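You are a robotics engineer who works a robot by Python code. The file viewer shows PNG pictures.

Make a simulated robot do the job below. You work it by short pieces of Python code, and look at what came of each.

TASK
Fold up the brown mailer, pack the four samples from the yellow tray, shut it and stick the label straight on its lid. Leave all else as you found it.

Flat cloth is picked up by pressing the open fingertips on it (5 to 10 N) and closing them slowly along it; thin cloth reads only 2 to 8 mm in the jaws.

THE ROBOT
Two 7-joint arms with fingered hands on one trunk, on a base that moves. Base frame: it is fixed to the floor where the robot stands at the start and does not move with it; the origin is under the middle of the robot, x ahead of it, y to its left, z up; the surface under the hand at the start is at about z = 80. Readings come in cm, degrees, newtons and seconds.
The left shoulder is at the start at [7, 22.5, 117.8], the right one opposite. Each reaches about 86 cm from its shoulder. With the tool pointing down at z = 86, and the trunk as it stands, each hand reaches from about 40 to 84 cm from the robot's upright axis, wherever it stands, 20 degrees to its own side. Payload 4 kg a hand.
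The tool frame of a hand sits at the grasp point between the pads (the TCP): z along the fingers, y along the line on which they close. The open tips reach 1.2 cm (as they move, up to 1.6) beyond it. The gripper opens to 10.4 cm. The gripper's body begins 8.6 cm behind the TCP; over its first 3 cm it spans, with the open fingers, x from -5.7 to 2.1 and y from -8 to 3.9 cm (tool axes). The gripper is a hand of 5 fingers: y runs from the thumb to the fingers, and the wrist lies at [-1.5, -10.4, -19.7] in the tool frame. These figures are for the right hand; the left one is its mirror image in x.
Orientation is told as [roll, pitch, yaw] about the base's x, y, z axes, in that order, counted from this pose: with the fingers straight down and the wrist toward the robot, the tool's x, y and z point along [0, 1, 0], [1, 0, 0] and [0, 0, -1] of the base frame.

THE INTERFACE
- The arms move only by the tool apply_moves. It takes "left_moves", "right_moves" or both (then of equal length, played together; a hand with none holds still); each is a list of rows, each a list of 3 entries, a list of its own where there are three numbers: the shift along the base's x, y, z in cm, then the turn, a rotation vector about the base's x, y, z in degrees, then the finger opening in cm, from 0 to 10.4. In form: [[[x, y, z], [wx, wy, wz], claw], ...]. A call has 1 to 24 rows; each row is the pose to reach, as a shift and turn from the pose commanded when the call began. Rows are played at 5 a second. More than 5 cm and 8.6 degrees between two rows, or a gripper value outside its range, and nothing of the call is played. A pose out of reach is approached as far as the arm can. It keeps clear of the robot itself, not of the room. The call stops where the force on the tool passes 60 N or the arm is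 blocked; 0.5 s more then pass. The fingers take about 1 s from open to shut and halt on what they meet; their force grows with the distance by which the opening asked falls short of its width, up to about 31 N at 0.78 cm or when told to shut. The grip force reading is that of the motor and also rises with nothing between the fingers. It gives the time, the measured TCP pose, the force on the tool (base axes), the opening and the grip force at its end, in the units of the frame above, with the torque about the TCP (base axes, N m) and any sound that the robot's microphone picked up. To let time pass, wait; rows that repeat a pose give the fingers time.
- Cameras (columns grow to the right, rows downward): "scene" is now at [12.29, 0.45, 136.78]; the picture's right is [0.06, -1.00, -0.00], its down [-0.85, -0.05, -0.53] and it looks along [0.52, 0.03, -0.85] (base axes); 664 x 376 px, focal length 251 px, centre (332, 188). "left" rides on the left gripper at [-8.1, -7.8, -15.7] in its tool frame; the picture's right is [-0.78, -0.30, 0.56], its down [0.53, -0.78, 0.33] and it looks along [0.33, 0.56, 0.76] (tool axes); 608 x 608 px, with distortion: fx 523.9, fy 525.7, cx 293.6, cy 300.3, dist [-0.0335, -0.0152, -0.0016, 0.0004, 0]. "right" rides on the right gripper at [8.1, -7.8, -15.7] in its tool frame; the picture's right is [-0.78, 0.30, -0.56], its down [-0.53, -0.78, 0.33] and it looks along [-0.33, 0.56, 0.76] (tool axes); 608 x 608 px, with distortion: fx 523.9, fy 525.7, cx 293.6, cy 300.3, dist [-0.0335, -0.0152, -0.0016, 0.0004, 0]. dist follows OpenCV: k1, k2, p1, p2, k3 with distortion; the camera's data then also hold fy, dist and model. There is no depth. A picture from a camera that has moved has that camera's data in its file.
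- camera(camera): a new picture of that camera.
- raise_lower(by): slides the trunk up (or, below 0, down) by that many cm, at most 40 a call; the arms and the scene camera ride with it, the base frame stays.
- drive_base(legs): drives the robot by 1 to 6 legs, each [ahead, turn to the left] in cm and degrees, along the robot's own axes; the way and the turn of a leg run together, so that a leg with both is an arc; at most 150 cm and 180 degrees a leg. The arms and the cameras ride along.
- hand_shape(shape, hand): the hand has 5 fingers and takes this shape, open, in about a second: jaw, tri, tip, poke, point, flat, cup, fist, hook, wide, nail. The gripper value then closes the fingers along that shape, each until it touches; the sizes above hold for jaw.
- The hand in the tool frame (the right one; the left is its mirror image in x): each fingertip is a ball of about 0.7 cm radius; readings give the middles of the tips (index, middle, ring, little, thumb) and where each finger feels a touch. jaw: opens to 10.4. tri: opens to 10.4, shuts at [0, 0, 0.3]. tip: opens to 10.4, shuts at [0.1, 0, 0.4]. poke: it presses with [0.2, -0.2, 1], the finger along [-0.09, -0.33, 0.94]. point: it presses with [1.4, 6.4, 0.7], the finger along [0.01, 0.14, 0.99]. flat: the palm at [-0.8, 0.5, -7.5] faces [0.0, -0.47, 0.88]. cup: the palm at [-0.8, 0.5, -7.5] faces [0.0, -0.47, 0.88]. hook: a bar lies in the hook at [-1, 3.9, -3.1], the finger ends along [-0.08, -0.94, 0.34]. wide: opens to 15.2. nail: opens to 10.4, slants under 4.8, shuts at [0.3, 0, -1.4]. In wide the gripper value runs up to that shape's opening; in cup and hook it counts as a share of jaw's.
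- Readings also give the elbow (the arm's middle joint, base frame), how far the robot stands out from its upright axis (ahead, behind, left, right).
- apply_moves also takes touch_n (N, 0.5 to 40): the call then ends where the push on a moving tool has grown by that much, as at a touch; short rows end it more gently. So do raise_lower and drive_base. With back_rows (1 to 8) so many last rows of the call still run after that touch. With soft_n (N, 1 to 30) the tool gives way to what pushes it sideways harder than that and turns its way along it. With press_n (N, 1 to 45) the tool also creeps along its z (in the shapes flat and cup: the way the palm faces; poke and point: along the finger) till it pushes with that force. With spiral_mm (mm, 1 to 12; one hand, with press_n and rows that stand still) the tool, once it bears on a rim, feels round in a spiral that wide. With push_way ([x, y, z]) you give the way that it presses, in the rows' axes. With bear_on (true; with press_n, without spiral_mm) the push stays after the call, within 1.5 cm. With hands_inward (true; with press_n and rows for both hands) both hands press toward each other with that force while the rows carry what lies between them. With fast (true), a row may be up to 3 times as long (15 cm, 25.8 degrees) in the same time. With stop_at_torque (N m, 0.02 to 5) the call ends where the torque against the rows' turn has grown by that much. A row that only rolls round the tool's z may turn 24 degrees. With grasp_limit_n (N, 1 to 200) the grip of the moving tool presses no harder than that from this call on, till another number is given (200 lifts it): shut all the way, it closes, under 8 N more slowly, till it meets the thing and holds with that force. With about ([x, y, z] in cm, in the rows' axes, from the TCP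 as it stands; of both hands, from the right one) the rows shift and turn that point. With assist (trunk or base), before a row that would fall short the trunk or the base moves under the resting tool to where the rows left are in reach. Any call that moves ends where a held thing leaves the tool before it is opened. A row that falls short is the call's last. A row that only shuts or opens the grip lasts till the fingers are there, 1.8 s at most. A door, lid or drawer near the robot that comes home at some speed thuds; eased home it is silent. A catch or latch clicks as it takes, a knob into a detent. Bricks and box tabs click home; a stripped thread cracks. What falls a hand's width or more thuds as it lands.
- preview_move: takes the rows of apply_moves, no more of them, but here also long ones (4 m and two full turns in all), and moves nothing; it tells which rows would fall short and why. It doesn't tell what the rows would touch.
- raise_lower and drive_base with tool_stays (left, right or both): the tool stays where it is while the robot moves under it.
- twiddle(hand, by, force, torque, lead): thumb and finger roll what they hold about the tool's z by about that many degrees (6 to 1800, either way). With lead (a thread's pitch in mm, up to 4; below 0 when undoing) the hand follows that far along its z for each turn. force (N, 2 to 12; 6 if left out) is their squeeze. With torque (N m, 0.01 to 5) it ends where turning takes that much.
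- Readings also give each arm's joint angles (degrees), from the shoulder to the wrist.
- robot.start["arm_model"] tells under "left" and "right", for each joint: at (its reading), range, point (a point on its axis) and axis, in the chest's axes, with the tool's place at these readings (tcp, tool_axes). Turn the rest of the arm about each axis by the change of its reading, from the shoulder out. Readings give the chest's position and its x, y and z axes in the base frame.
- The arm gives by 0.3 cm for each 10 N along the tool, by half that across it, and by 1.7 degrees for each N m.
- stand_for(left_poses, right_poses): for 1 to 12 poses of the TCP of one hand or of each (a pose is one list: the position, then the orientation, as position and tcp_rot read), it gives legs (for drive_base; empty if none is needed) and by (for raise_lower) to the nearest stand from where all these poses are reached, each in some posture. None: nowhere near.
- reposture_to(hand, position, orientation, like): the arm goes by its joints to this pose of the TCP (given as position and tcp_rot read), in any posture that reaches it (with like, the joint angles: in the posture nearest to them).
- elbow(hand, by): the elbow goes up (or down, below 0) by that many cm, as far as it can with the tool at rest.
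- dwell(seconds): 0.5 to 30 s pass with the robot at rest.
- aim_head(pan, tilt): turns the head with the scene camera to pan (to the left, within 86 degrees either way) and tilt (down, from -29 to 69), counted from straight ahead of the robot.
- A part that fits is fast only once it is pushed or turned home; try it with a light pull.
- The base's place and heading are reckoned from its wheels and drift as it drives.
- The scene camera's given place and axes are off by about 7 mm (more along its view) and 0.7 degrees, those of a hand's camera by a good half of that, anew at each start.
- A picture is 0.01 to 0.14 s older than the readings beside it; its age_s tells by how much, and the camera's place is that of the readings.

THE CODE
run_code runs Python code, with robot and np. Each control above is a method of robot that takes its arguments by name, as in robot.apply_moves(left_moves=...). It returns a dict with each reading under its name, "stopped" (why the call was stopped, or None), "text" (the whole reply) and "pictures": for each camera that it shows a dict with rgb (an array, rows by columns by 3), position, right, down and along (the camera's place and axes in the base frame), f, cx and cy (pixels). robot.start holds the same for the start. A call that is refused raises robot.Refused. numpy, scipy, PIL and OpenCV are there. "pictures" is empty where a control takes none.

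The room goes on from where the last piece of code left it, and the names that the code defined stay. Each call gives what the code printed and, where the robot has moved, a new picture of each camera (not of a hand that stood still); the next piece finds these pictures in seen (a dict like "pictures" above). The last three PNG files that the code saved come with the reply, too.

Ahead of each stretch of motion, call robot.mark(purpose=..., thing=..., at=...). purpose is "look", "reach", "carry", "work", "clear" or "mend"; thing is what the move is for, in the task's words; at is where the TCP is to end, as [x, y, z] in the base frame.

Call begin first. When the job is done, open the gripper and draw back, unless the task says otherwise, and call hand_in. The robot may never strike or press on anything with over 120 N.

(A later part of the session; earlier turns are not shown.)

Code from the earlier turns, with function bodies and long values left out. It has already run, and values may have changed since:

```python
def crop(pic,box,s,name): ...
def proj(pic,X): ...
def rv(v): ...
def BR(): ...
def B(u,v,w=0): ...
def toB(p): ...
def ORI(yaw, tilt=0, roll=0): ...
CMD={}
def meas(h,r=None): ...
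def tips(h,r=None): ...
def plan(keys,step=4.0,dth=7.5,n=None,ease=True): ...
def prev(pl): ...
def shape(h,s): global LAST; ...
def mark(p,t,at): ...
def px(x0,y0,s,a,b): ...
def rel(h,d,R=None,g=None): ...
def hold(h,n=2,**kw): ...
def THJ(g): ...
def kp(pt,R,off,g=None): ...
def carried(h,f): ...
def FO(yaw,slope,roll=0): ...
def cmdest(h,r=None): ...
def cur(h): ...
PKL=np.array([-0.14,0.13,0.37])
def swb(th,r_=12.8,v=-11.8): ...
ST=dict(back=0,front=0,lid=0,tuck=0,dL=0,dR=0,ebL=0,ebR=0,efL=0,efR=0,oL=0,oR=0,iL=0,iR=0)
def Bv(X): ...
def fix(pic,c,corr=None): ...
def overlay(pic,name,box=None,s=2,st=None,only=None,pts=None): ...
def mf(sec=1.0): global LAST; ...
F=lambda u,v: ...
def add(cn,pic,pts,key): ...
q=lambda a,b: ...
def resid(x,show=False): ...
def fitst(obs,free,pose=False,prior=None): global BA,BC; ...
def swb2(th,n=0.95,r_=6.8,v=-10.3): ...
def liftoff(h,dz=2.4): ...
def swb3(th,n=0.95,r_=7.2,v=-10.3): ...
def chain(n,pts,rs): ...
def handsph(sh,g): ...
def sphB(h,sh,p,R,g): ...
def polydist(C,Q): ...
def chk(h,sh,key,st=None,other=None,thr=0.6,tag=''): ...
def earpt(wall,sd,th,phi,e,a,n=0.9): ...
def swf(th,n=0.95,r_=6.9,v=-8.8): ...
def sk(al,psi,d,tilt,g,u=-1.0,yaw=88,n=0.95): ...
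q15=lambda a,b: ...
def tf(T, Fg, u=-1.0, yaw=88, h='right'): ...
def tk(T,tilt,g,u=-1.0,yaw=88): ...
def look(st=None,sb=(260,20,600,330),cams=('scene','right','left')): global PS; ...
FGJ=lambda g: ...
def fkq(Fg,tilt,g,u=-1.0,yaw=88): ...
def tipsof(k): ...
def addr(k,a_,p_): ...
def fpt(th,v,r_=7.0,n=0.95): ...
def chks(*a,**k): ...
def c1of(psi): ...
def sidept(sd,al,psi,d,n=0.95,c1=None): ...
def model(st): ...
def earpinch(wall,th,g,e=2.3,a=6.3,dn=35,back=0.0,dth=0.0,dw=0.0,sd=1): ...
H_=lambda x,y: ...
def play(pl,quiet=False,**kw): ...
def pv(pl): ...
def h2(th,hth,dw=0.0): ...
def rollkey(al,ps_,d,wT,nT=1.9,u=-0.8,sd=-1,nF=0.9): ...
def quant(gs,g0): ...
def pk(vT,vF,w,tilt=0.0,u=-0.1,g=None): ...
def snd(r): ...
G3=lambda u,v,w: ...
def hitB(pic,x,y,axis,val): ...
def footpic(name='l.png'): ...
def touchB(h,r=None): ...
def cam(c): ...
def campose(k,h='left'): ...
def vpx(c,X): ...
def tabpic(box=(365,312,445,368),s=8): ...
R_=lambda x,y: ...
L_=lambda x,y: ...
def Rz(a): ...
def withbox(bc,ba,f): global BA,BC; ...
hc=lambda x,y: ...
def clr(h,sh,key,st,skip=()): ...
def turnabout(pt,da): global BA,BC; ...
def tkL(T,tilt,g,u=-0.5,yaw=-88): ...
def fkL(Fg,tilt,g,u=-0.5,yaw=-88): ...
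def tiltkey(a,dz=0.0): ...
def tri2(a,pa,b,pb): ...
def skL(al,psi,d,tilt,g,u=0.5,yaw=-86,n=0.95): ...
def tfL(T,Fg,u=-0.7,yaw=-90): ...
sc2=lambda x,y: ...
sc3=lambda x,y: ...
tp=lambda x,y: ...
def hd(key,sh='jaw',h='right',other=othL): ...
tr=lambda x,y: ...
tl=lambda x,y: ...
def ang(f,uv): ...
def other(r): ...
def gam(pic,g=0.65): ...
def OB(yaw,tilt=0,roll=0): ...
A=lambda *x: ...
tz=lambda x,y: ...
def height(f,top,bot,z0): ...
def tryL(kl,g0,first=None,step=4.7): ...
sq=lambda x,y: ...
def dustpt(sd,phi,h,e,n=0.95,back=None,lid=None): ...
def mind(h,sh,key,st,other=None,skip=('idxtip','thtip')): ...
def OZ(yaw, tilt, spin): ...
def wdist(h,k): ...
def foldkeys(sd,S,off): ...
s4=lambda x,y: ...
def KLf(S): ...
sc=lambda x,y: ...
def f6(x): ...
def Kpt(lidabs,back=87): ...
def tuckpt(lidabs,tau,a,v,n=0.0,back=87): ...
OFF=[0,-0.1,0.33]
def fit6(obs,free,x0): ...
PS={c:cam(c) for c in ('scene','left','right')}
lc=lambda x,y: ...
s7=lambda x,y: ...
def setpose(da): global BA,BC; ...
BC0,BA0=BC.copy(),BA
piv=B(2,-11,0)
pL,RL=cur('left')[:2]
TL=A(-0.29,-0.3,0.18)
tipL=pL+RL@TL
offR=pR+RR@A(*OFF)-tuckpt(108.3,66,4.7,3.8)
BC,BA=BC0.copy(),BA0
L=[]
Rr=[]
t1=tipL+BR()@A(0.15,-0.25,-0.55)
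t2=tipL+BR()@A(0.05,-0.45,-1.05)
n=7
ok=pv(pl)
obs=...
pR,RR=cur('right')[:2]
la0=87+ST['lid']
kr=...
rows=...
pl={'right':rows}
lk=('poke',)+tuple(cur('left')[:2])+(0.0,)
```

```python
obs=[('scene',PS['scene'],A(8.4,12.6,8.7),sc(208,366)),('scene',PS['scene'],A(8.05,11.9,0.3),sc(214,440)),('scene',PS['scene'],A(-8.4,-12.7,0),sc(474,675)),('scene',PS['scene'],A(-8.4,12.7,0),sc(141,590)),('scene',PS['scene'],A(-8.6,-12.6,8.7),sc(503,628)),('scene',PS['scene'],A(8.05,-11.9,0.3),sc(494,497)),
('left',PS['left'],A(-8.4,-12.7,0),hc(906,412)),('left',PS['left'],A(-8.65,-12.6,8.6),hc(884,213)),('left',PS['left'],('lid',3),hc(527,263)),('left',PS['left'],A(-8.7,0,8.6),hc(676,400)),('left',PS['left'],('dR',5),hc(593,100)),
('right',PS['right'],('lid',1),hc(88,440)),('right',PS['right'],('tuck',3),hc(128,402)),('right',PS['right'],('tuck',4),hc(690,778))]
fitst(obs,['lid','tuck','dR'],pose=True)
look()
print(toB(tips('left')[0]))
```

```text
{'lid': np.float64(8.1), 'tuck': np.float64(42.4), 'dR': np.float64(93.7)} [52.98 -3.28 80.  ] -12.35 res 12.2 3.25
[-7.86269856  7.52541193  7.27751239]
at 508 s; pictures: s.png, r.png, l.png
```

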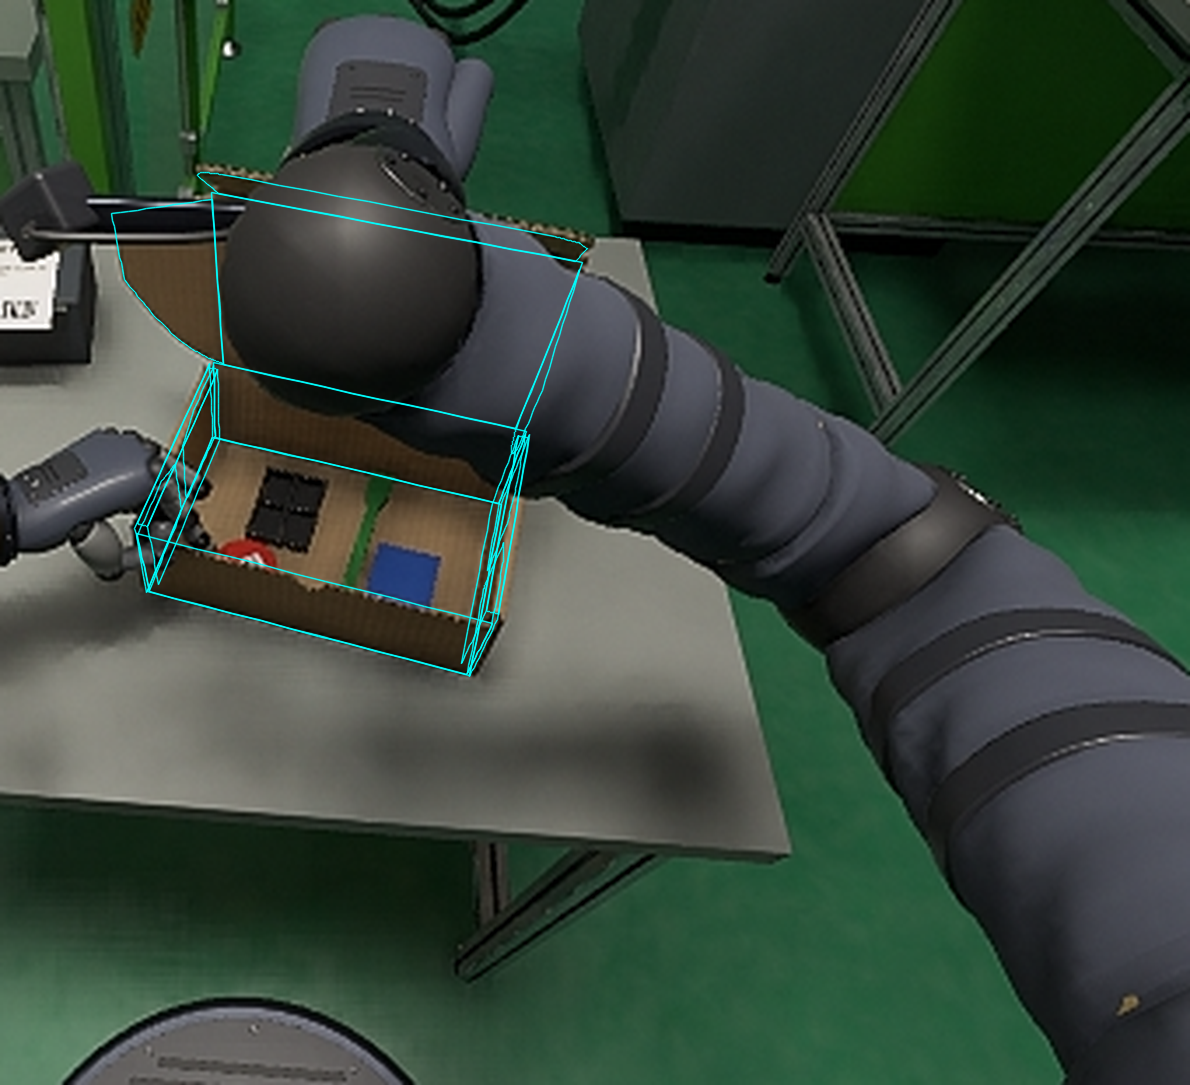

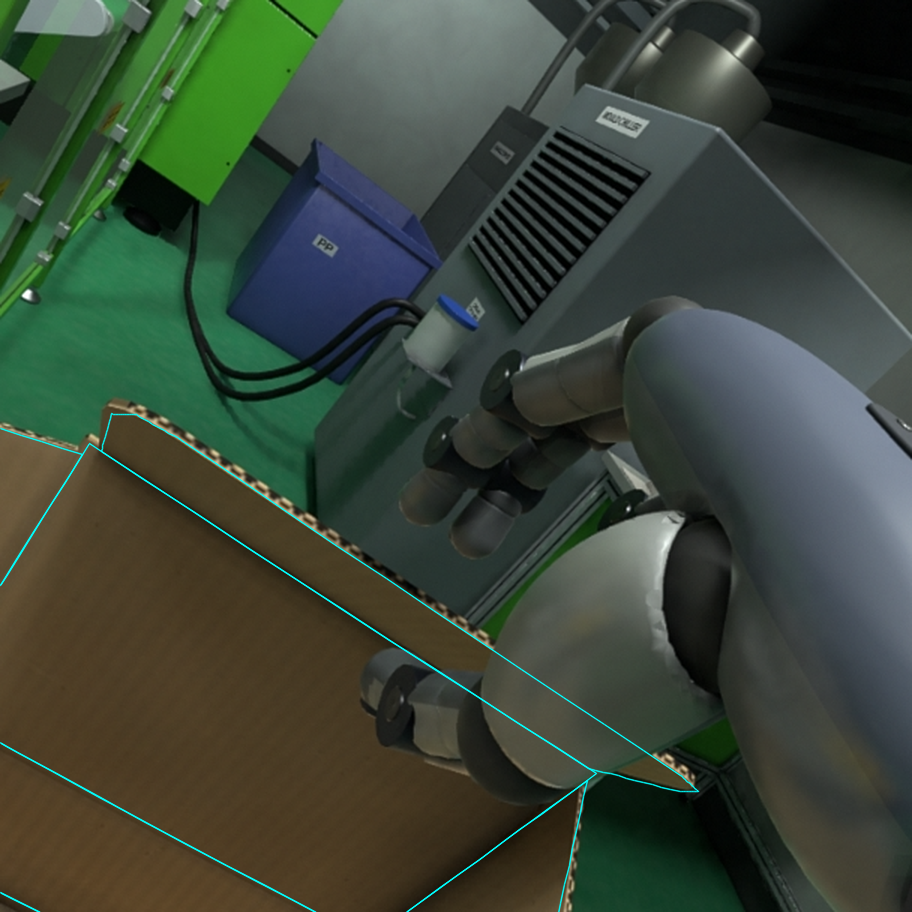

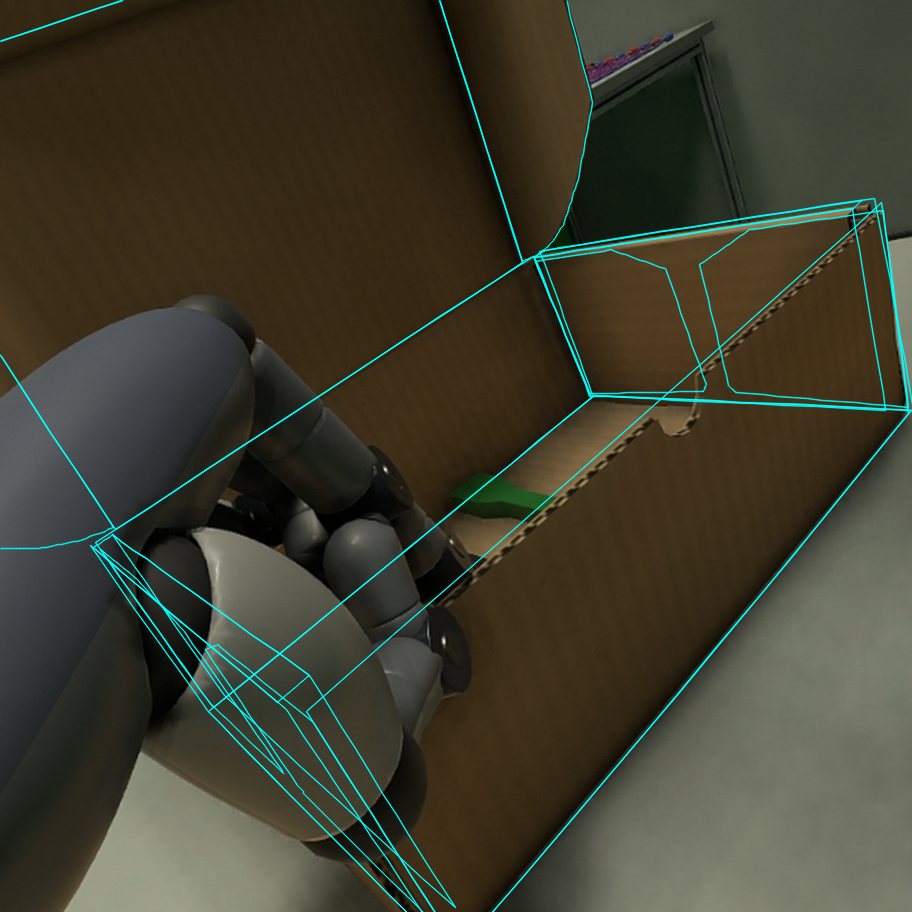

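```python
BCc,BAc=BC.copy(),BA
BCf,BAf=A(55,-7,80),2.0
def inframe(c,a,fn):
    global BC,BA
    s=(BC,BA); BC,BA=c,a
    try: return fn()
    finally: BC,BA=s
VP=-4.2
kr=[(B(-5.5,0,27),ORI(3,24),3.2),(B(-8.5,VP+0.5,16),ORI(3,10),3.2),(B(-8.55,VP,10.6),ORI(3,6),3.2)]
pL,RL=cur('left')[:2]
kw=inframe(BCf,BAf,lambda:kp(B(5.5,23.2,14.8),OZ(-72,70,-52),PKL,0.0))
kl=[(pL+BR()@A(0.3,0.3,2.2),RL,0.0),(pL+BR()@A(1.5,4,5.2),OB(-76,45)@rv([0,0,-31]),0.0),kw]
pl=plan({'left':kl,'right':kr})
for a,b in zip(pl['left'],pl['right']):
    print(toB(a[0]).round(1),mind('left','poke',a,{},skip=()),toB(b[0]).round(1),round(wdist('right',b),1),mind('right','tri',b,{},skip=()),hd(b,'tri','right',('poke',)+a)[0])
pv(pl)
kfin=inframe(BCf,BAf,lambda:(B(-8.55,VP,6.0),ORI(0,6),0.0))
print(wdist('right',kfin))
pv({'right':pl['right']+[(B(-8.55,VP,6.6),ORI(3,6),3.2),((B(-8.55,VP,6.6)+kfin[0])/2,ORI(9,6),0),kfin]})
```

```text
[-7.3  8.2  9.3] (0.92, 'front/idxtip') [-1.6  1.4 30.4] 33.4 (1.33, 'tuck/midtip') 13.5
[-6.6 10.5 11.9] (2.93, 'sL/idxtip') [-4.4  0.5 28.4] 32.1 (3.19, 'tuck/midtip') 13.1
[-5.5 13.  13.1] (3.65, 'sL/idxtip') [-6.3 -0.5 25.6] 31.2 (5.58, 'tuck/mid') 15.4
[-4.1 15.2 13.7] (4.8, 'oL/idxtip') [-7.4 -1.7 22.5] 30.2 (6.99, 'tuck/mid') 16.3
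[-2.6 17.2 14.2] (6.3, 'sL/idxtip') [-8.2 -2.9 19.3] 29.6 (7.8, 'tuck/kn') 17.5
[-0.9 18.9 14.6] (7.65, 'dL/mid') [-8.5 -3.7 15.9] 30.0 (6.24, 'front/thtip') 18.6
[ 1.  20.4 14.7] (6.34, 'dL/idxtip') [-8.6 -4.1 12.4] 30.9 (3.16, 'front/thtip') 19.3
[ 2.1 21.  14.7] (5.42, 'dL/idxtip') [-8.5 -4.2 10.6] 31.5 (1.9, 'front/thtip') 19.6
8 rows; every row is in reach
32.17901336672447
11 rows; every row is in reach
at 508 s; pictures: scene
```

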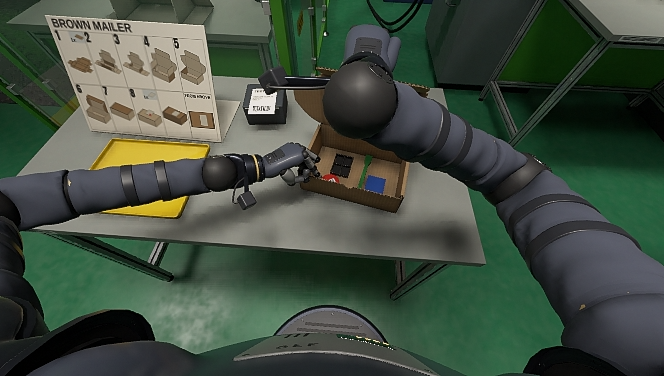

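```python
kr=[(B(-5.5,0,27),ORI(3,24),3.2),(B(-8.5,VP+0.5,16),ORI(3,10),3.2),(B(-8.55,VP,10.6),ORI(3,6),3.2),(B(-8.55,VP,6.4),ORI(3,5),3.2)]
pl=plan({'left':kl,'right':kr})
if pv(pl):
    mark('reach','front wall of the mailer, to hold it',kr[-1][0])
    r=play(pl,quiet=True); other(r)
    print(r['stopped'],touchB('right'),[toB(t).round(2) for t in tips('right')[[0,1,4]]])
    look()
```

```text
9 rows; every row is in reach
OTHER: []
None [None, None, None, None, None] [array([-6.37, -3.22,  6.28]), array([-6.29, -4.91,  6.34]), array([-11.07,  -4.24,   5.98])]
at 513 s; pictures: scene, right, left, s.png, r.png, l.png
```

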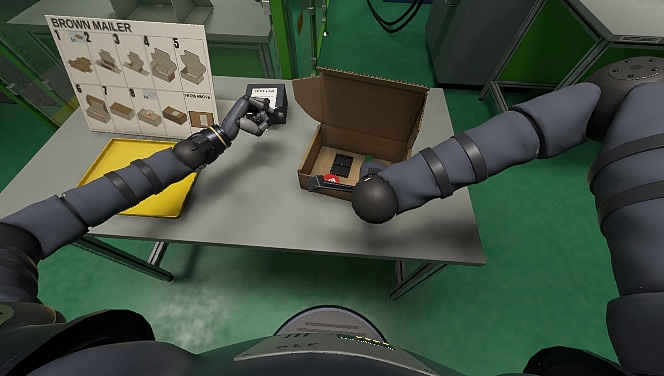

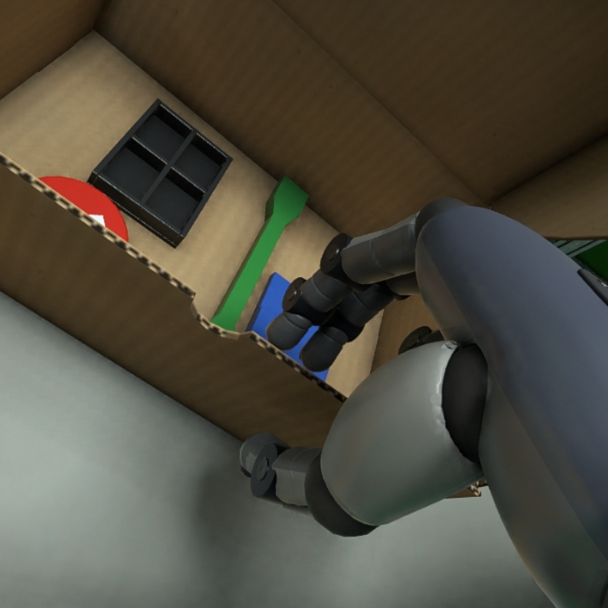

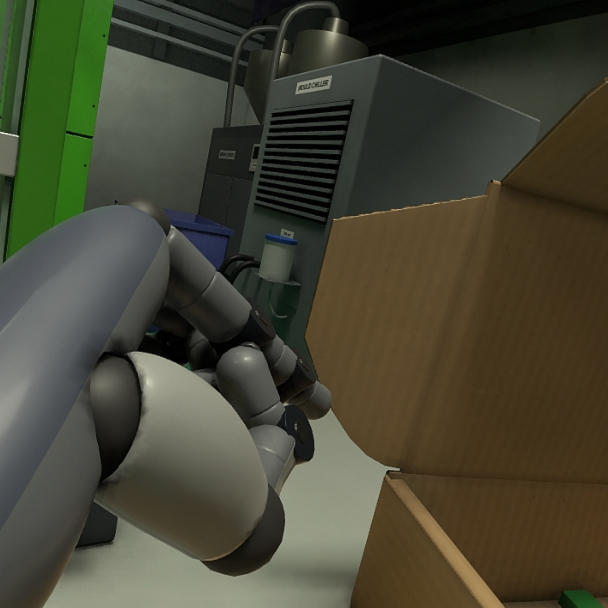

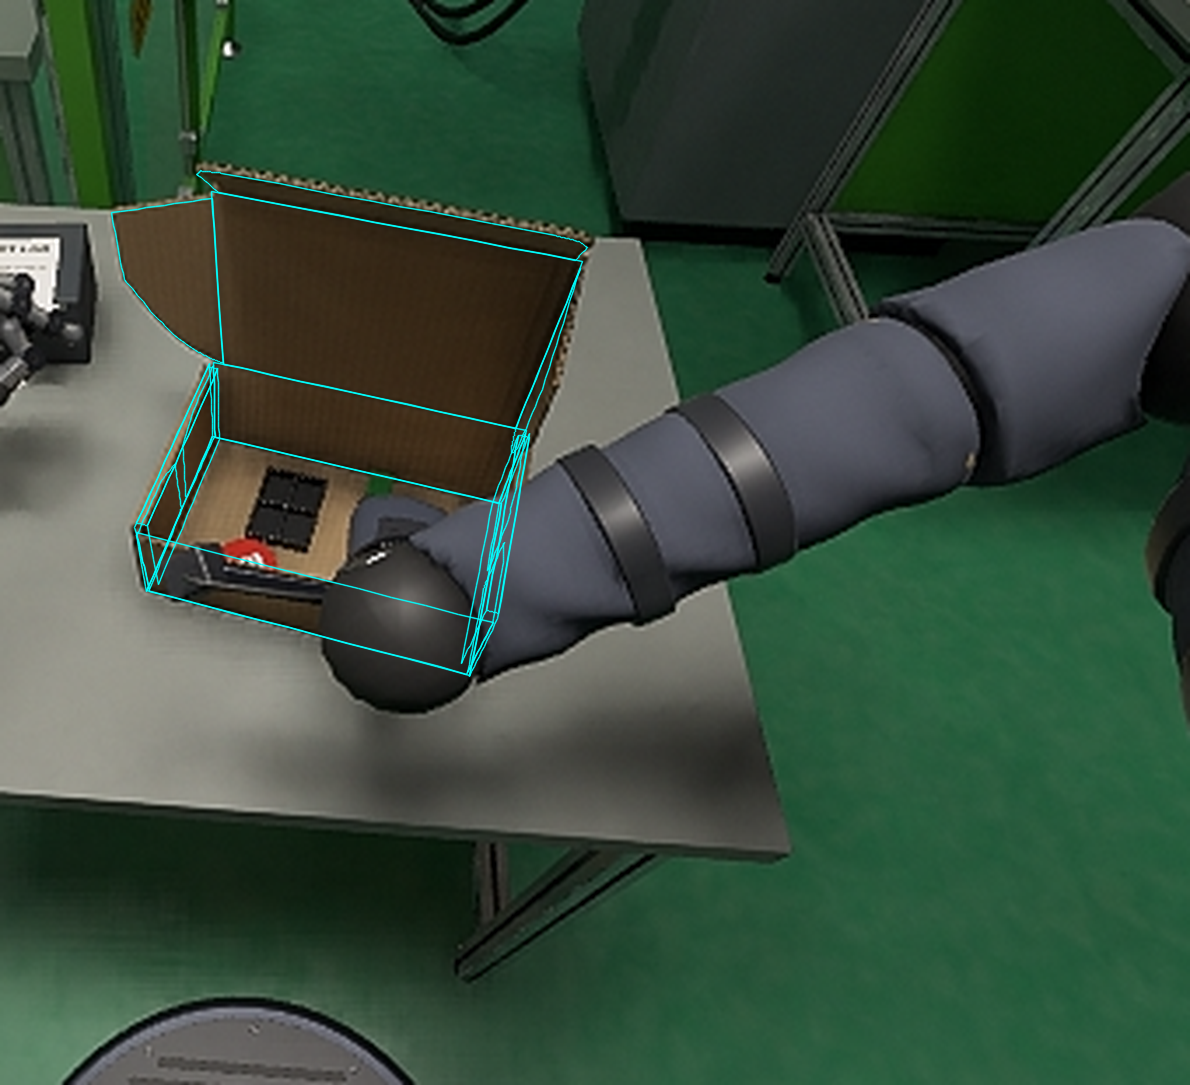

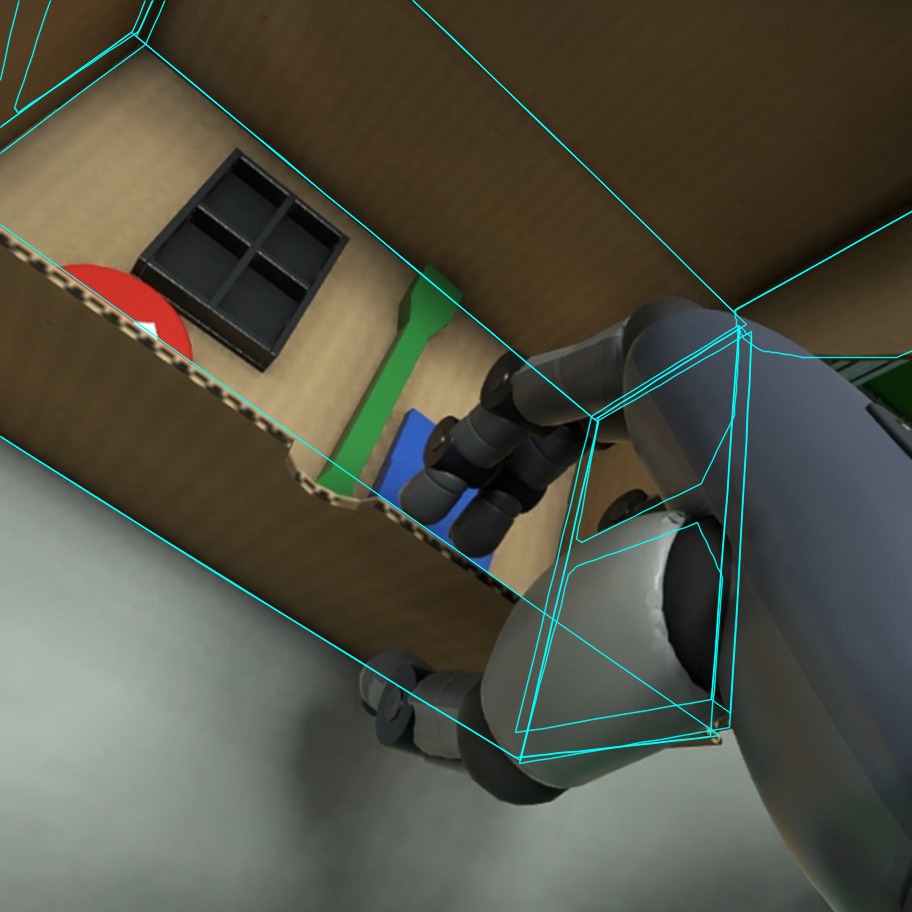

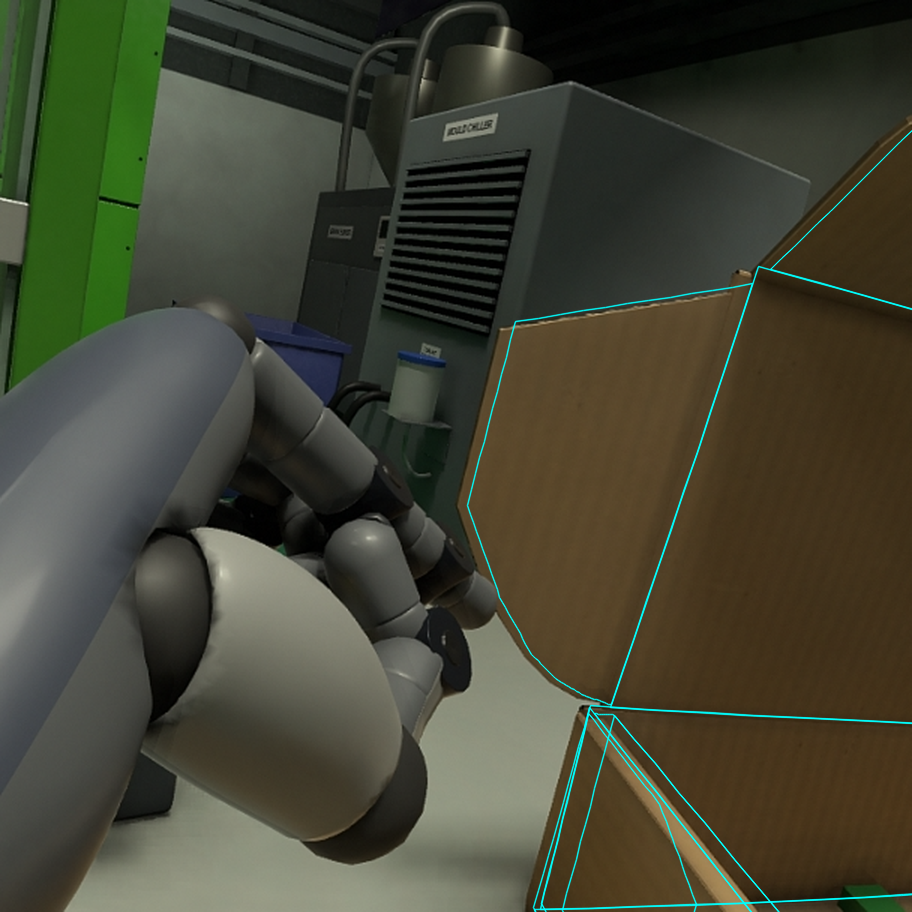

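```python
p,R=cur('right')[:2]
mark('work','mailer, set square and held down',kfin[0])
r=play({'right':[(p,R,0.0),(p,R,0.0)]},quiet=True,grasp_limit_n=31); other(r)
print(r['right_gripper_force'],touchB('right'))
kd=inframe(BCf,BAf,lambda:(B(-8.55,VP,6.4),ORI(3,5),0.0))
pl=plan({'right':[kd]},step=1.8,dth=4)
r=play(pl,quiet=True); other(r)
print(r['right_gripper_force'],r['right_ft_force'])
p,R=cur('right')[:2]
r=play({'right':[(p+A(0,0,-d),R,0.0) for d in (0.3,0.55,0.8,1.0,1.2)]},quiet=True,touch_n=19); other(r)
print(r['stopped'],r['right_ft_force'],r['right_position'],r['right_fingertips'],r['right_touch'])
BC,BA=BCf.copy(),BAf
look()
```

```text
OTHER: []
31.0 [[-8.69, -3.4, 6.03], [-8.63, -5.12, 6.08], None, None, [-9.05, -4.17, 6.22]]
OTHER: []
31.1 [-0.1, -0.4, 2.4]
OTHER: ["stopped in row 5 (right hand): the force on the tool changed by as much as was asked; the commanded pose now lies on the row's line, as far along as the tool got"]
stopped in row 5 (right hand): the force on the tool changed by as much as was asked; the commanded pose now lies on the row's line, as far along as the tool got [0.3, -0.5, 5.2] [46.69, -11.62, 86.45] [[0.8, 0.3, 0.38], [-0.9, 0.21, 0.28], [-2.54, -0.39, -6.57], [-3.7, -0.61, -7.06], [0.08, -0.9, 0.11]] [[0.84, -0.16, 0.4], [-0.81, -0.18, 0.29], None, None, [0.14, -0.4, 0.21]]
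at 519 s; pictures: scene, right, s.png, r.png, l.png
```

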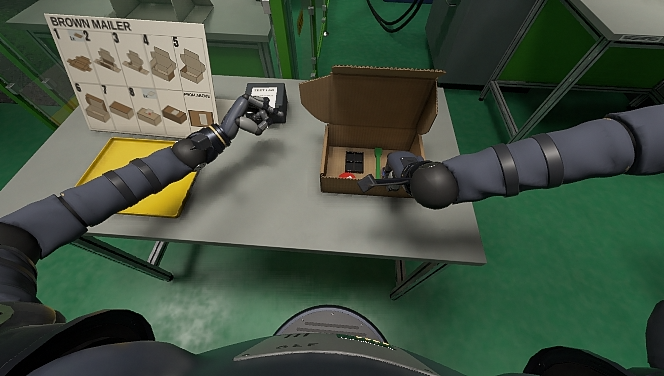

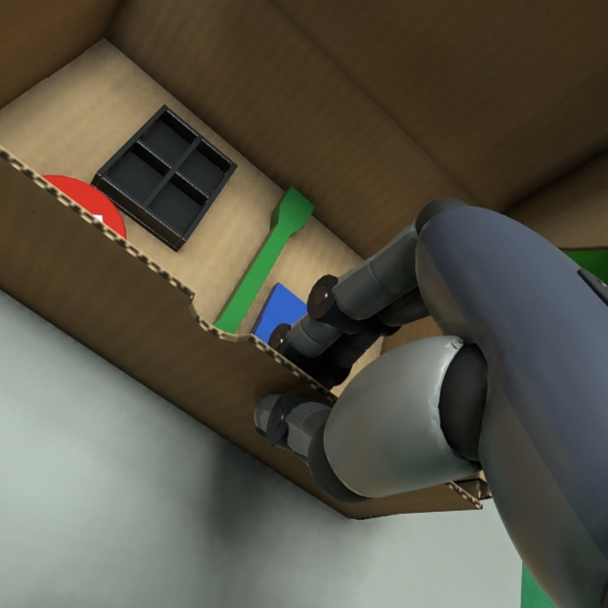

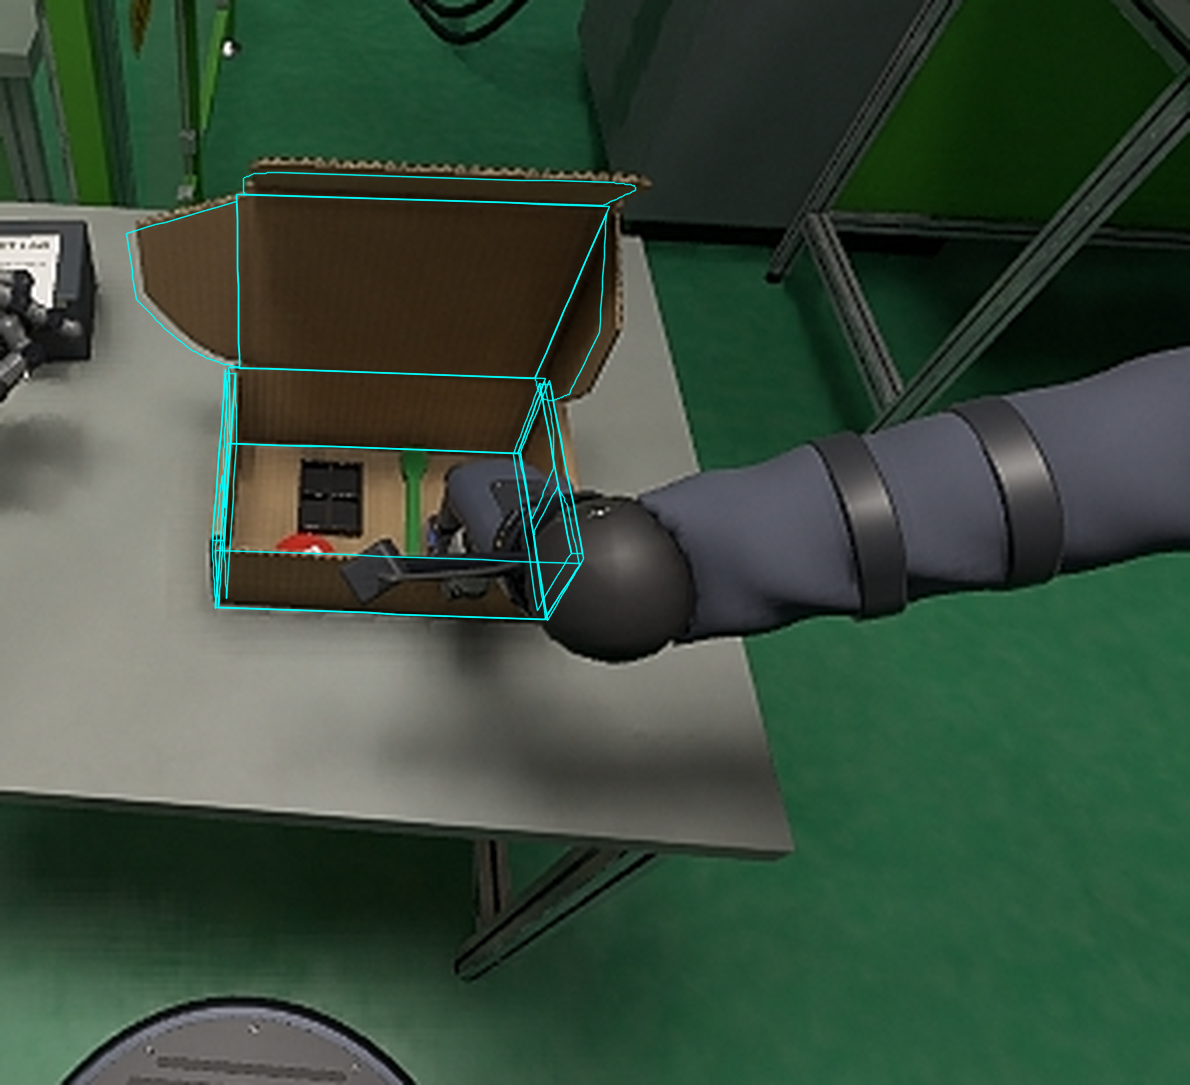

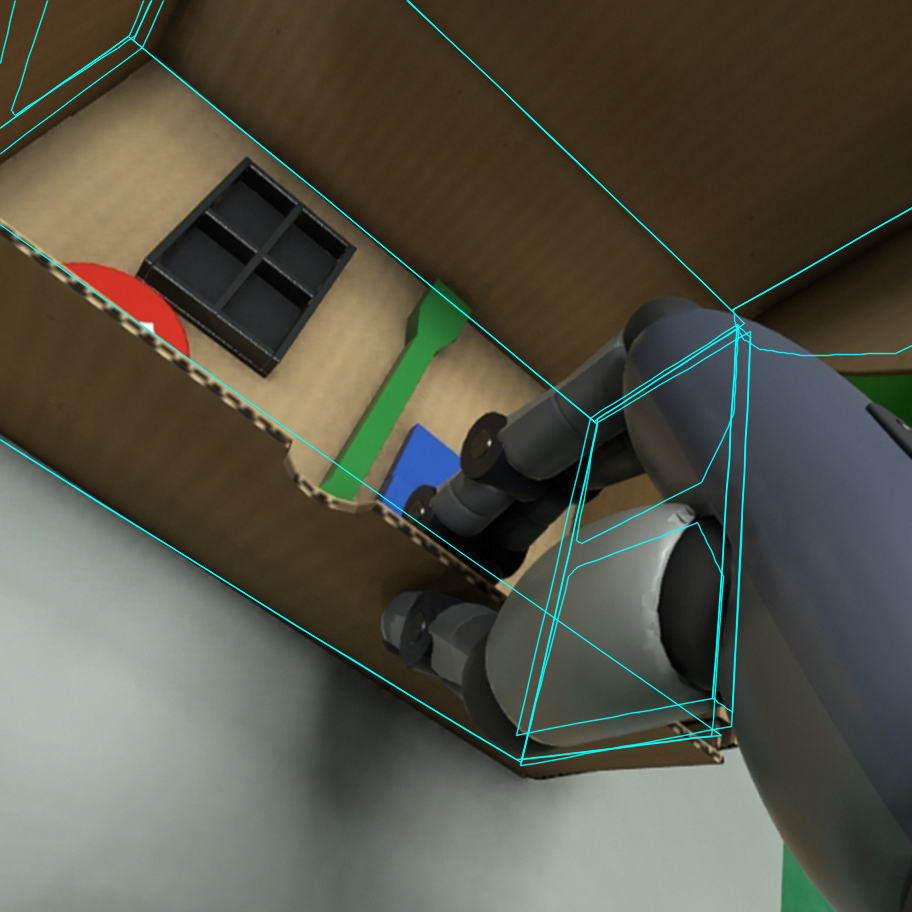

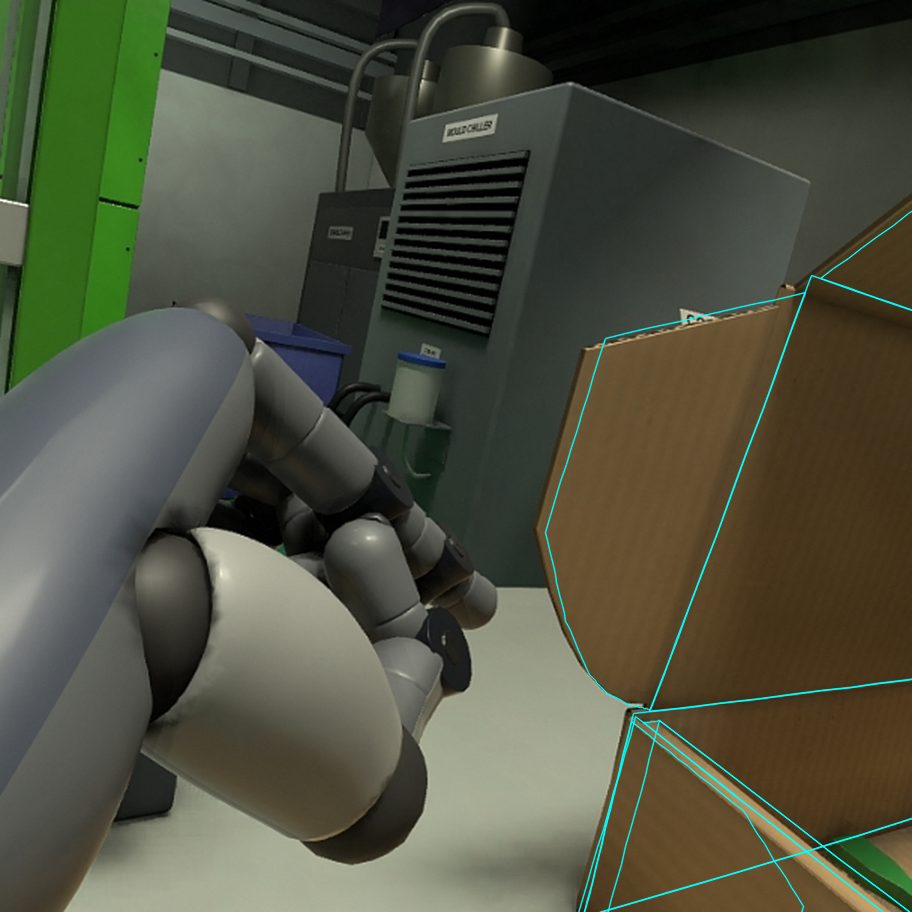

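```python
obs=[('scene',PS['scene'],A(8.4,12.6,8.7),sc(236,364)),('scene',PS['scene'],A(8.05,11.9,0.3),sc(242,443)),('scene',PS['scene'],A(-8.4,12.7,0),sc(216,604)),('scene',PS['scene'],A(-8.65,12.6,8.7),sc(212,548)),('scene',PS['scene'],('lid',2),sc(622,206)),('scene',PS['scene'],('dL',6),sc(135,226)),('scene',PS['scene'],('dR',5),sc(622,330)),
('left',PS['left'],('lid',1),hc(788,288)),('left',PS['left'],A(8.4,12.9,8.75),hc(627,710)),('left',PS['left'],('dL',6),hc(583,350)),('left',PS['left'],('dL',5),hc(537,530)),
('right',PS['right'],A(8.05,11.9,0.3),hc(156,58)),('right',PS['right'],A(-8.4,-12.7,0),hc(528,778)),('right',PS['right'],A(-8.7,-12.4,8.6),hc(722,761)),('right',PS['right'],('lid',3),hc(757,320))]
fitst(obs,['lid','dL','dR'],pose=True)
LD=float(ST['lid'])
S=[(-12,87,LD,OZ(-72,77,-62)),(20,87,LD+2.5,OZ(-69,75,-63)),(45,87,LD+3.5,OZ(-66,74,-63)),(75,87,LD+2,OZ(-62,72,-64)),(105,87,LD,OZ(-59,70,-65)),(130,87,LD-2,OZ(-54,68,-67)),(152,87,LD-4,OZ(-49,67,-68)),(174,87,LD-5,OZ(-44,66,-70))]
rk=('tri',)+tuple(meas('right')[:2])+(0.3,)
for s,k in zip(S,KLf(S)):
    print(s[0],toB(k[0]).round(1),round(wdist('left',k),1),mind('left','poke',k,{'dL':s[0],'lid':s[2]}),hd(k,'poke','left',rk))
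```

```text
{'lid': np.float64(4.5), 'dL': np.float64(-1.0), 'dR': np.float64(69.3)} [55.06 -7.48 80.  ] 0.92 res 20.0 4.09
-12 [10.4 16.9 14.4] 50.9 (0.32, 'dL/idx') (23.3, 'cam', 'cam')
20 [ 7.2 17.2 14.3] 46.9 (0.98, 'dL/idx') (21.0, 'cam', 'cam')
45 [ 4.9 16.3 14.1] 44.2 (1.14, 'dL/idx') (18.2, 'cam', 'cam')
75 [ 3.2 14.2 14.1] 41.5 (1.24, 'dL/idx') (14.2, 'cam', 'cam')
105 [ 2.9 11.4 14.3] 40.5 (1.25, 'dL/idx') (10.4, 'cam', 'cam')
130 [ 3.8  9.2 14.5] 40.4 (1.21, 'dL/idx') (7.2, 'cam', 'cam')
152 [ 5.3  7.6 14.6] 41.6 (1.14, 'dL/idx') (5.7, 'cam', 'cam')
174 [ 7.2  6.6 14.5] 43.3 (1.04, 'dL/idx') (5.2, 'wrist', 'cam')
at 519 s; pictures: none, as the robot has not moved
```

```python
ST['dR']=90
look()
crop(gam(PS['scene']),(380,55,460,165),9,'a.png')
for d in (70,80,90):
    M=model({**ST,'dR':d}); print(d,[((proj(fix(PS['scene'],'scene'),B(*M['dR'][i]))[0]-[380,55])*9).round(0) for i in (0,4,5,6,7)], (proj(fix(PS['right'],'right'),B(*M['dR'][3]))[0]*1.5).round(0))
```

```text
70 [array([313., 654.]), array([440., 694.]), array([513., 666.]), array([602., 494.]), array([495., 207.])] [801. 378.]
80 [array([313., 654.]), array([408., 699.]), array([468., 674.]), array([553., 502.]), array([495., 207.])] [790. 370.]
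90 [array([313., 654.]), array([374., 700.]), array([419., 674.]), array([500., 503.]), array([495., 207.])] [779. 360.]
at 519 s; pictures: r.png, l.png, a.png
```

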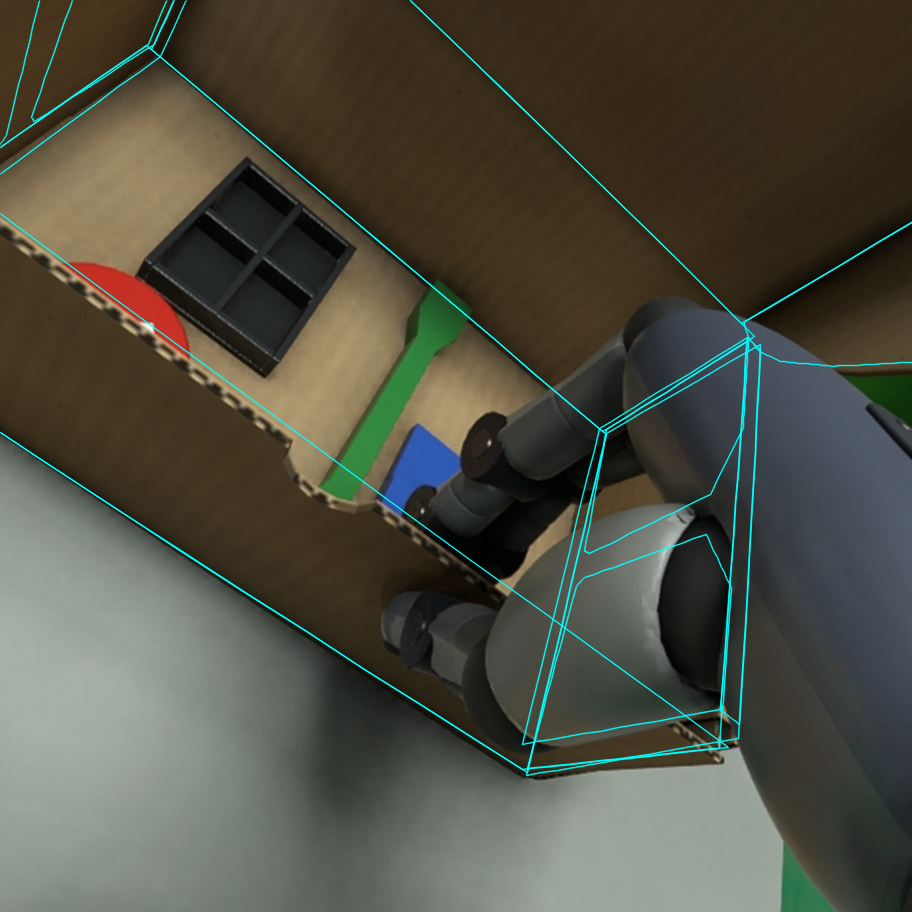

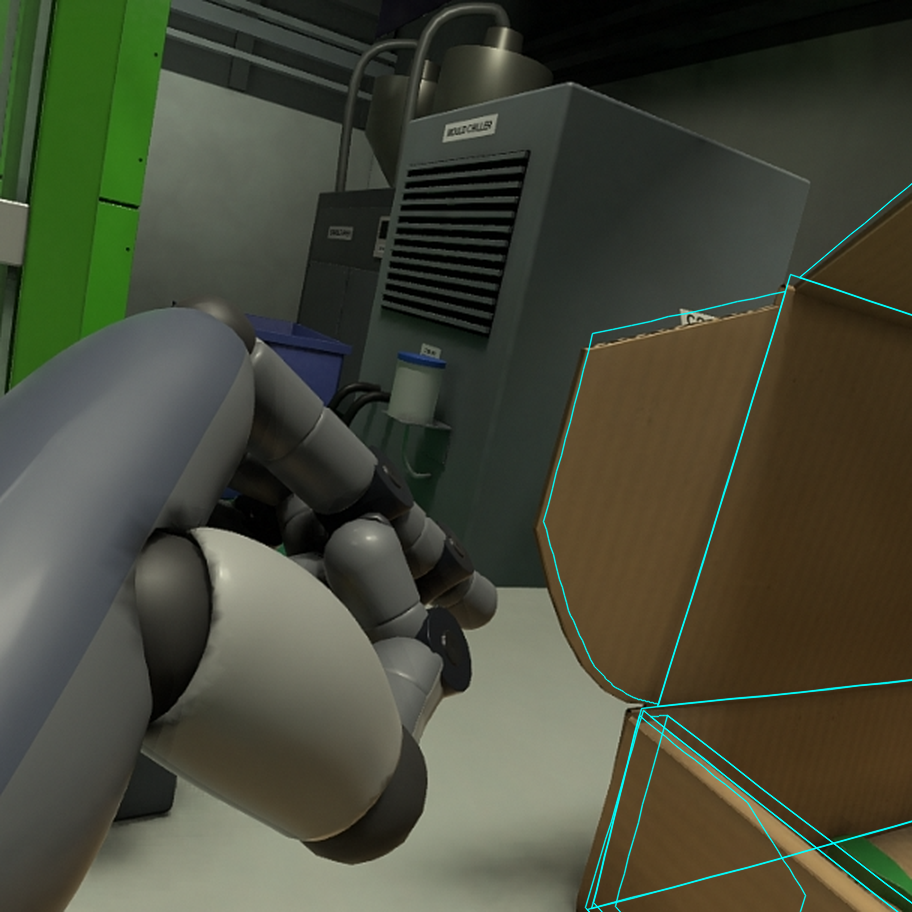

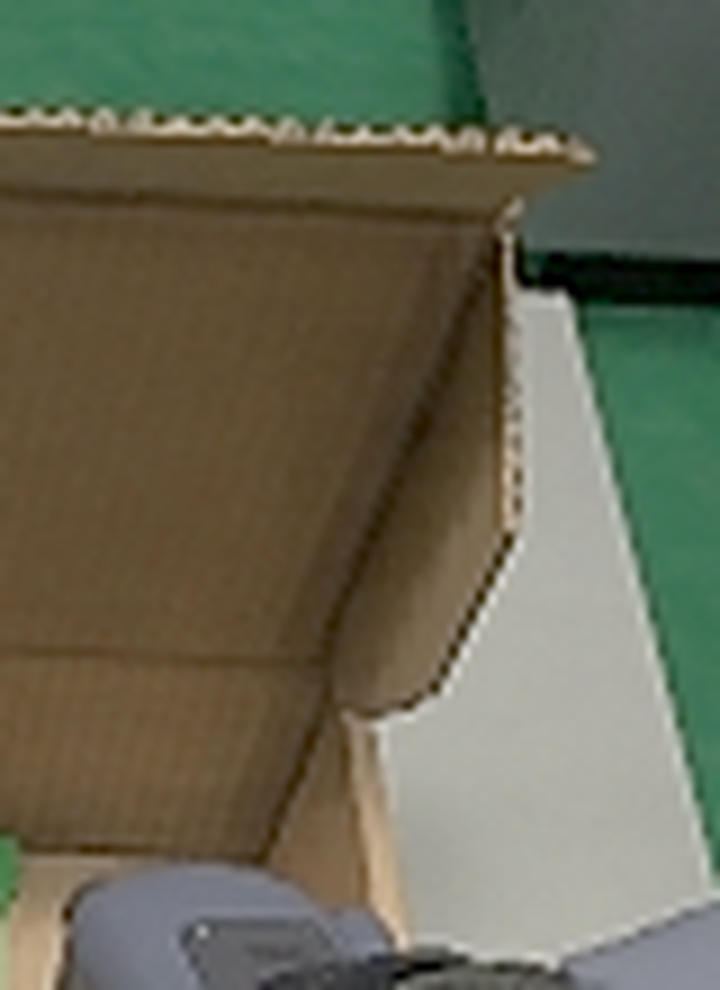

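```python
obs[6]=('scene',PS['scene'],('dR',6),sc(620,330))
fitst(obs,['lid','dL'],pose=True)
LD=float(ST['lid'])
CMD.pop('right',None)
p,R=meas('right')[:2]
mark('work','mailer, held down by its front wall',p)
r=play({'right':[(p,R,0.0)]*4},quiet=True,press_n=20,bear_on=True); other(r)
print(r['right_ft_force'],r['right_position'])
o0=OZ(-72,77,-62)
pB=dustpt(1,-13,5.6,5.3,0.95,87,LD)+A(0,0,0.3)
kin=kp(pB,o0,PKL,0.0); kout=kp(pB+BR()@A(0.0,4.0,0.2),OZ(-72,74,-58),PKL,0.0)
pl=plan({'left':[kout,kin]},step=3)
print([(toB(a[0]).round(1).tolist(),mind('left','poke',a,{},skip=())) for a in pl['left']])
if pv(pl):
    mark('reach','left dust flap of the mailer',kin[0])
    r=play(pl,quiet=True); other(r)
    print(r['right_ft_force'],r['left_ft_force'],touchB('left'))
    look()
```

```text
{'lid': np.float64(6.7), 'dL': np.float64(-2.5)} [55.05 -7.46 80.  ] 0.66 res 5.1 2.21
OTHER: []
[0.5, -1.8, 18.6] [46.68, -11.56, 86.31]
[([5.9, 23.7, 14.9], (4.58, 'dL/idxtip')), ([8.5, 22.9, 14.8], (3.07, 'dL/idxtip')), ([10.3, 21.0, 14.7], (2.03, 'dL/idxtip')), ([10.3, 18.2, 14.6], (1.25, 'dL/idxtip')), ([10.3, 16.9, 14.5], (0.38, 'dL/th'))]
5 rows; every row is in reach
OTHER: []
[-0.3, -1.8, 19.4] [0.7, 0.0, 0.0] [None, None, None, None, None]
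at 522 s; pictures: scene, left, s.png, r.png, l.png
```

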